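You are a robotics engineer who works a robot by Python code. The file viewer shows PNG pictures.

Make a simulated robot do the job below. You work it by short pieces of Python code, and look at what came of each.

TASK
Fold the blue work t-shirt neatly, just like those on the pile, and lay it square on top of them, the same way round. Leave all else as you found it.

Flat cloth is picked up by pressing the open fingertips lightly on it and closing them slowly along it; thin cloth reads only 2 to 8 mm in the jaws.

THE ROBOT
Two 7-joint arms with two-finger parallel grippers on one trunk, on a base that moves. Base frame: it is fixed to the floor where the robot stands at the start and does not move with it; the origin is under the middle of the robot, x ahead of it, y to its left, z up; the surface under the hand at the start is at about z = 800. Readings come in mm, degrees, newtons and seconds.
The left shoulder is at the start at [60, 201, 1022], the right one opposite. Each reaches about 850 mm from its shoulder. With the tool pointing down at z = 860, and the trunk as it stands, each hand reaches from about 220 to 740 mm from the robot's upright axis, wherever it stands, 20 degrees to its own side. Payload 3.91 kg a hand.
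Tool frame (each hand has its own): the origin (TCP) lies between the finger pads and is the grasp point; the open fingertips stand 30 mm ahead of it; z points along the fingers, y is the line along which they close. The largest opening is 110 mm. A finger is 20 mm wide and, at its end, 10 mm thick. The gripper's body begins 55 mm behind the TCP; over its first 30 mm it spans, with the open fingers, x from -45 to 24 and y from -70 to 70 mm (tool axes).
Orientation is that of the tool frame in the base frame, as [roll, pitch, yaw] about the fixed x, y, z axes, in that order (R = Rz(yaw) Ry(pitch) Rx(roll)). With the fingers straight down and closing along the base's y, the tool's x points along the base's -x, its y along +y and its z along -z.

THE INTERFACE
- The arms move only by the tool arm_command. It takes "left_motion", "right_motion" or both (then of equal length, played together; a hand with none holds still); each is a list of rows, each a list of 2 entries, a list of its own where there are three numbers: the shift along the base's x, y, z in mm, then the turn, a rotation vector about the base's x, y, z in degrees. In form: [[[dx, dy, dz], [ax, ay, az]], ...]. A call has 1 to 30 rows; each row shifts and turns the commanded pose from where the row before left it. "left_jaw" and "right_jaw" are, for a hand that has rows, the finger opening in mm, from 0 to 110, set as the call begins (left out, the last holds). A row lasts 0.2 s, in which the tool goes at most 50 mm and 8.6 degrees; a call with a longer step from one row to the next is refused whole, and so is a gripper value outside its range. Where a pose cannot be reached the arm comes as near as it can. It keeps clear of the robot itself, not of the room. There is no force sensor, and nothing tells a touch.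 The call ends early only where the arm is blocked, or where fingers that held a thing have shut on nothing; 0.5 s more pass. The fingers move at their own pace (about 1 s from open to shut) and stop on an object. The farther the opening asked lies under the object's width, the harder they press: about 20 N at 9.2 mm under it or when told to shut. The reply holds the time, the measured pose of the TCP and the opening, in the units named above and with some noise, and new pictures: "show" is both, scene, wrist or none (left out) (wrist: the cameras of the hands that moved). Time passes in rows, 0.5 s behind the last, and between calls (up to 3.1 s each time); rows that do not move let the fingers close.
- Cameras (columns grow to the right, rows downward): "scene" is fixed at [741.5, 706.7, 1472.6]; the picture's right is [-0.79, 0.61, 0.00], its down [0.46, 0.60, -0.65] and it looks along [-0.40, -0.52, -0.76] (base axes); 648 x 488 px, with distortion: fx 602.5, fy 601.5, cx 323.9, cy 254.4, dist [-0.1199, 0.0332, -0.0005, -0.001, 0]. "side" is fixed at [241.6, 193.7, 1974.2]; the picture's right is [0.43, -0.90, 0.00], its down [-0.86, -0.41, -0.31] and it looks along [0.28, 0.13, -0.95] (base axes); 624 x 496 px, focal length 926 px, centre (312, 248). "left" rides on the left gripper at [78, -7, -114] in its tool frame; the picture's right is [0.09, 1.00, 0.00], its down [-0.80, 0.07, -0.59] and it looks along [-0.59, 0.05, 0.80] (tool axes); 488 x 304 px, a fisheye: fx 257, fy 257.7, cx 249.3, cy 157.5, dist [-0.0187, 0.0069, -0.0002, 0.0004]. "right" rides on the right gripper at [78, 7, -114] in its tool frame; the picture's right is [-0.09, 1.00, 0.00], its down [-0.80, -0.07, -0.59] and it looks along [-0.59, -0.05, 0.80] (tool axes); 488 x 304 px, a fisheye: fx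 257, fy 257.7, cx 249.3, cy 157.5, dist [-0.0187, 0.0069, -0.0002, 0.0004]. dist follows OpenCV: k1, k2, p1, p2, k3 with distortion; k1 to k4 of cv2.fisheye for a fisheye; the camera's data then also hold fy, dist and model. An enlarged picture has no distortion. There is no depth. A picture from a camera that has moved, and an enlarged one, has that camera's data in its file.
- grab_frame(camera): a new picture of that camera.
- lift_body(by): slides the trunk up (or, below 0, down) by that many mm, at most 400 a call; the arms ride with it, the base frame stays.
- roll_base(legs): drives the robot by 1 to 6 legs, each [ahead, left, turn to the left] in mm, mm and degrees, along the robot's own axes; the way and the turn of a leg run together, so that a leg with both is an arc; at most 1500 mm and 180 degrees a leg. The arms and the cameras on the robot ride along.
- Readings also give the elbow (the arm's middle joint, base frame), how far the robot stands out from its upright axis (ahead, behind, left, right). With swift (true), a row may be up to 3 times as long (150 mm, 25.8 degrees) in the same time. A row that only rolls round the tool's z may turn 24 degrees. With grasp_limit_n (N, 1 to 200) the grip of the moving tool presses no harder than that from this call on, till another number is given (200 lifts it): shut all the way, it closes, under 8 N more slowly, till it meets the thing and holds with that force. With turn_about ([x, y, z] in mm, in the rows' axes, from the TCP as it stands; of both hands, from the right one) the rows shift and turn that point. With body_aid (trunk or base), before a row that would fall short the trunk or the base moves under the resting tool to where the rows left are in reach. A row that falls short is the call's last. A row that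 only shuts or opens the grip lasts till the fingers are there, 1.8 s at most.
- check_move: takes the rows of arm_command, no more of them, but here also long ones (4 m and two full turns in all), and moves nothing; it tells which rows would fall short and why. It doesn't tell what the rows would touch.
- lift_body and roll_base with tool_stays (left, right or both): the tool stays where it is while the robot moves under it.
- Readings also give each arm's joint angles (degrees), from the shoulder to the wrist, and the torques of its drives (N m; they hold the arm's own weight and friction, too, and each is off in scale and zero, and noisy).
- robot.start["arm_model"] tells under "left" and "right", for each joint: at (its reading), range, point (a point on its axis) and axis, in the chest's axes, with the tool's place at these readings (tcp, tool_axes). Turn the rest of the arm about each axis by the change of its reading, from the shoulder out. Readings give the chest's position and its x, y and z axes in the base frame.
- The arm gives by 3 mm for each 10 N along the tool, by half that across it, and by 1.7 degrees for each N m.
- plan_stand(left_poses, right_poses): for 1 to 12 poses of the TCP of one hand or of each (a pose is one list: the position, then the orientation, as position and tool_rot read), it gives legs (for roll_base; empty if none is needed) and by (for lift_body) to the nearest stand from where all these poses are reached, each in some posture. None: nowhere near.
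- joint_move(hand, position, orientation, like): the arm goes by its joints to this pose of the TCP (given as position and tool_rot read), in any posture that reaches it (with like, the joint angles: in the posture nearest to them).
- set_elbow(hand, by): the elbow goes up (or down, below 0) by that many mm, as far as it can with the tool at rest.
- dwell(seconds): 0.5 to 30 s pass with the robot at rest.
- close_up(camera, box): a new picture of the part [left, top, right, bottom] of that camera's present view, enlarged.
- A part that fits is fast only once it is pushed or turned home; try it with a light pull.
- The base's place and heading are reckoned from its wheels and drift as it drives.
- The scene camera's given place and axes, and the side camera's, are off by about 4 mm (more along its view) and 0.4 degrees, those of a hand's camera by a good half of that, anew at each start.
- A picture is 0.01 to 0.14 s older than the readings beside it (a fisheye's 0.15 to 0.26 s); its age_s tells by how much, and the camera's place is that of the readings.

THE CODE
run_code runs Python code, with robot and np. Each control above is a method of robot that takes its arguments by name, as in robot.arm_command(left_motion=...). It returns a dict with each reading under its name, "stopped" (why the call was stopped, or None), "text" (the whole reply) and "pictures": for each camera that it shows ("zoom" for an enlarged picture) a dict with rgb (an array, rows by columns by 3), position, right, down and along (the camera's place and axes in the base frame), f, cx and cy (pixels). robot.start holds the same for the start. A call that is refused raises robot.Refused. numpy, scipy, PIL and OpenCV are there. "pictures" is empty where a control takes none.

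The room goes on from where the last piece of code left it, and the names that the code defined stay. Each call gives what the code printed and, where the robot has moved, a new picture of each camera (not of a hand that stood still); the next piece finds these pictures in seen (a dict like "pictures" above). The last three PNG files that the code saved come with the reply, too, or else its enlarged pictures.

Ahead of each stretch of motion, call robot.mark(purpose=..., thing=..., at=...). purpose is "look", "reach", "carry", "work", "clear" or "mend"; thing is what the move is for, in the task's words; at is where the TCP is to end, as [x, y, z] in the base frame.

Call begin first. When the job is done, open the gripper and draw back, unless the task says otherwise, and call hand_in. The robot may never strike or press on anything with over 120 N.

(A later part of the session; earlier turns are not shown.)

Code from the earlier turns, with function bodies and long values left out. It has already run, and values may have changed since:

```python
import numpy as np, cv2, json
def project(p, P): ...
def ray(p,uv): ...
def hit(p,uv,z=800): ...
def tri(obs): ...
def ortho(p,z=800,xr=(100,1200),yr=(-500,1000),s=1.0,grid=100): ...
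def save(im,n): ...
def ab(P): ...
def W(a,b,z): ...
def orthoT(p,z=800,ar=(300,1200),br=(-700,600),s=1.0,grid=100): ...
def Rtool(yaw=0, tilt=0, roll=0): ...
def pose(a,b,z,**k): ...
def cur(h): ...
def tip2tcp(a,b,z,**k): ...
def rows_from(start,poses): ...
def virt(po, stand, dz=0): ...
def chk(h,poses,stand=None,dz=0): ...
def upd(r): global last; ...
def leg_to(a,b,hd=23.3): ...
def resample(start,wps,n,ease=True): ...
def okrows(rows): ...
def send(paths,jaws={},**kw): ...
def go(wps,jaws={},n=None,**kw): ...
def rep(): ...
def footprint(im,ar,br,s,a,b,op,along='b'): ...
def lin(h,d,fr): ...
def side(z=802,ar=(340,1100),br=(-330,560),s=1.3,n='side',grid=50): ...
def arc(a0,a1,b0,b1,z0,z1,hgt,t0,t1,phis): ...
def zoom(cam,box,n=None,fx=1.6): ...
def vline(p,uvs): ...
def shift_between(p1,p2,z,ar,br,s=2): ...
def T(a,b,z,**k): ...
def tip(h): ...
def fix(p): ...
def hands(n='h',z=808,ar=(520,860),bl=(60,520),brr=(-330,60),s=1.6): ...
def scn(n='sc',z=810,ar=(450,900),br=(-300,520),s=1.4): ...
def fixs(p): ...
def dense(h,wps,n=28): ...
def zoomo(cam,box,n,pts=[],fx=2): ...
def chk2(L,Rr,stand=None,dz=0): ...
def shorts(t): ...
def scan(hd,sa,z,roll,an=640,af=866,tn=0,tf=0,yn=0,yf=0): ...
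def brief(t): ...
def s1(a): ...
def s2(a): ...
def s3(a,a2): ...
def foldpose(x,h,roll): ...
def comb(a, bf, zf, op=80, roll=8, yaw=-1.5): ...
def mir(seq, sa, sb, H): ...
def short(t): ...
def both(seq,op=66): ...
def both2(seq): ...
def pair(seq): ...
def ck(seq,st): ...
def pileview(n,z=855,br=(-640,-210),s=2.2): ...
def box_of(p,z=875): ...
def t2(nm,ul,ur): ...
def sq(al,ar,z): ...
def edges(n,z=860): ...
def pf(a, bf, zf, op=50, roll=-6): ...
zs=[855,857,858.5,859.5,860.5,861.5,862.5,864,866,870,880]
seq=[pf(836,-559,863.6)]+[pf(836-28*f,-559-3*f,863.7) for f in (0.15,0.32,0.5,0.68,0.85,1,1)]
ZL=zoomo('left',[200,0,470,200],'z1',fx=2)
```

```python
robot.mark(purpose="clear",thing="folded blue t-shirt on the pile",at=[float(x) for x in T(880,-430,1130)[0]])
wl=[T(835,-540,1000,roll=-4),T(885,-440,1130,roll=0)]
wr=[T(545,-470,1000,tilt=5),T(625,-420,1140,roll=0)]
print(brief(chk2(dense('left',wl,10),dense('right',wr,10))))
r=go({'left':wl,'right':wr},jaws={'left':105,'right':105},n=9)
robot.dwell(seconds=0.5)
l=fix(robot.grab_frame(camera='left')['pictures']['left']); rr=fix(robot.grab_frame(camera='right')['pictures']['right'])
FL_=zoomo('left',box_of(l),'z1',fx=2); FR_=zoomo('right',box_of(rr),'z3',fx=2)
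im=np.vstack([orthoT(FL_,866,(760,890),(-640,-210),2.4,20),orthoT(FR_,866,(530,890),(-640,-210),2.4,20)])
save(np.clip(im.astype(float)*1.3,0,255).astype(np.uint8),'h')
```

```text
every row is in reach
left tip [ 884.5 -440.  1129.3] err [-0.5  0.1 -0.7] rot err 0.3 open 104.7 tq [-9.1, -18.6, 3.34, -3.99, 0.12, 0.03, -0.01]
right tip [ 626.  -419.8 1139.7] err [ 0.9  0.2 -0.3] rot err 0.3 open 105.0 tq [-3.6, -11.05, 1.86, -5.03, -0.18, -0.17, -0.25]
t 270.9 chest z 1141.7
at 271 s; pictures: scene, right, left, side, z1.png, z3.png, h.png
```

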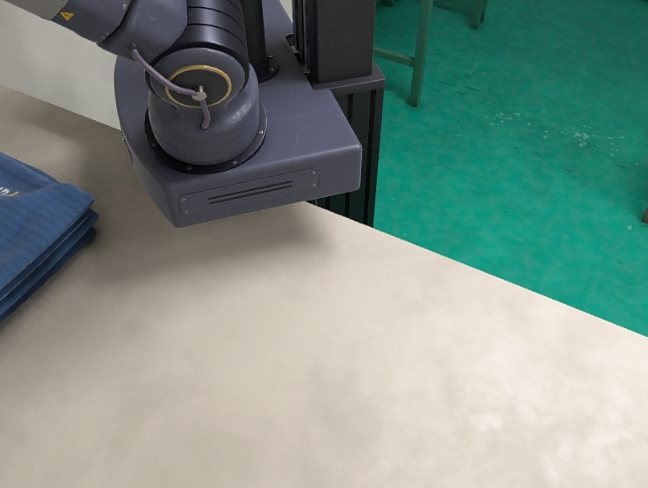

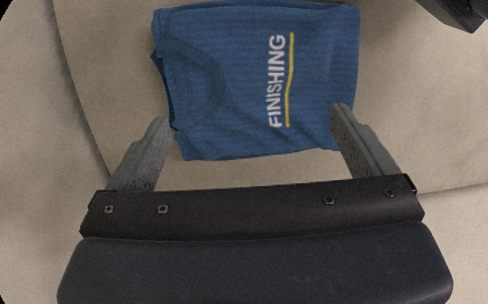

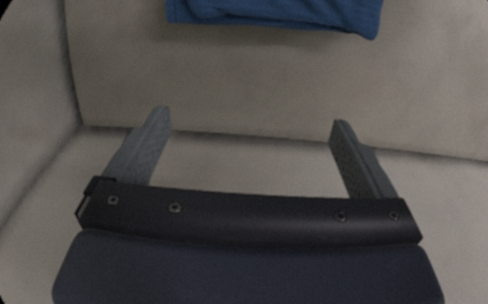

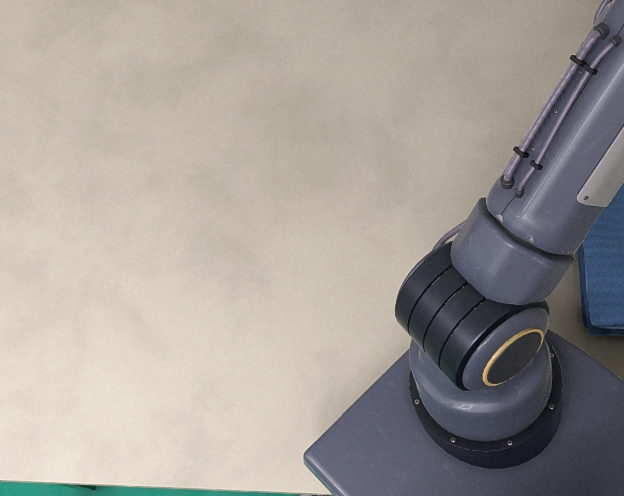

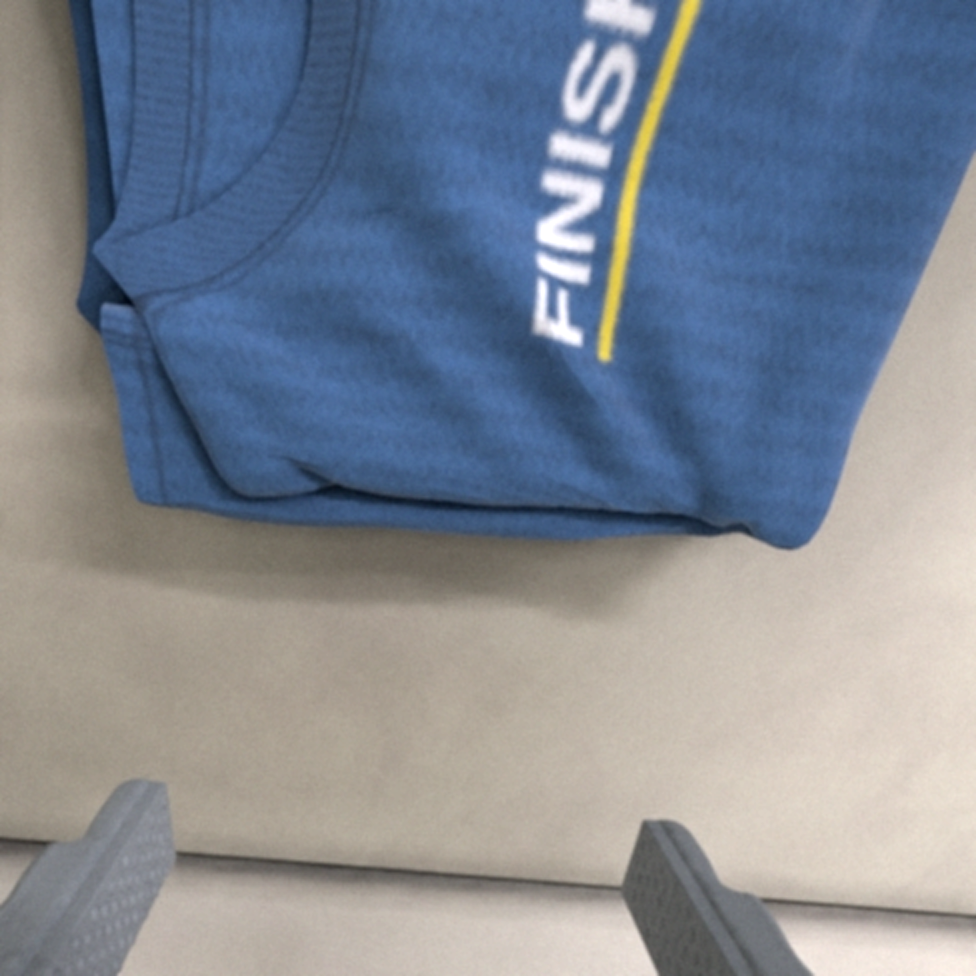

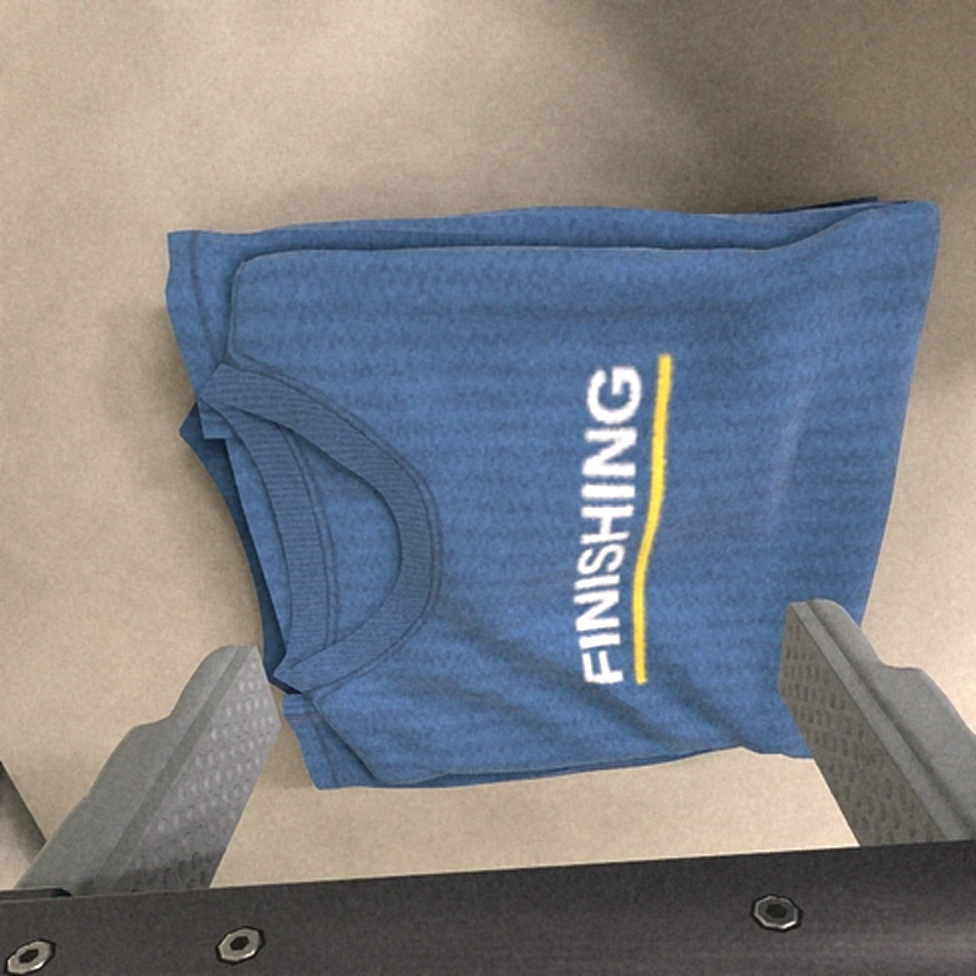

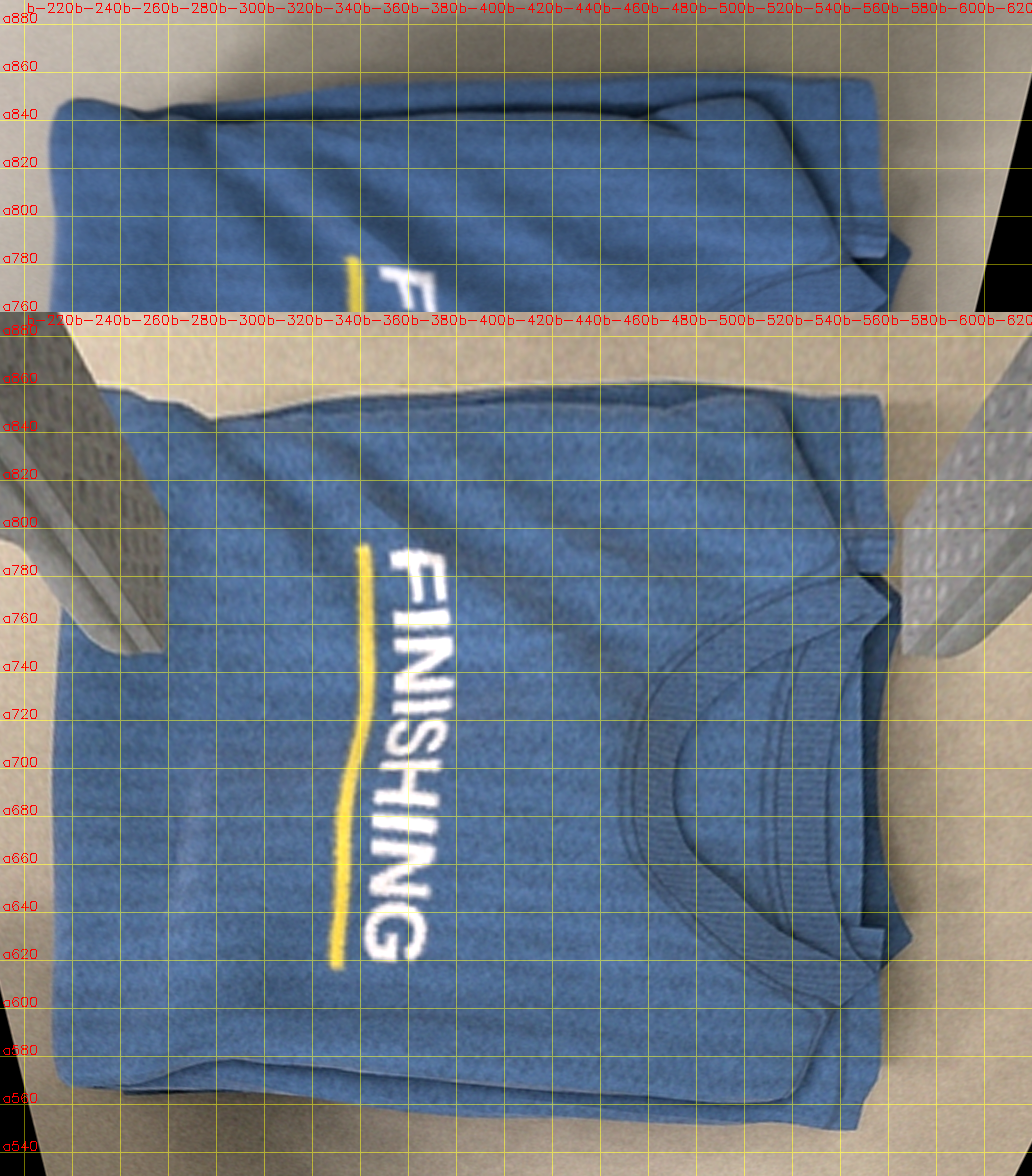

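Request:
hand_in()

```text
Handed in.
```

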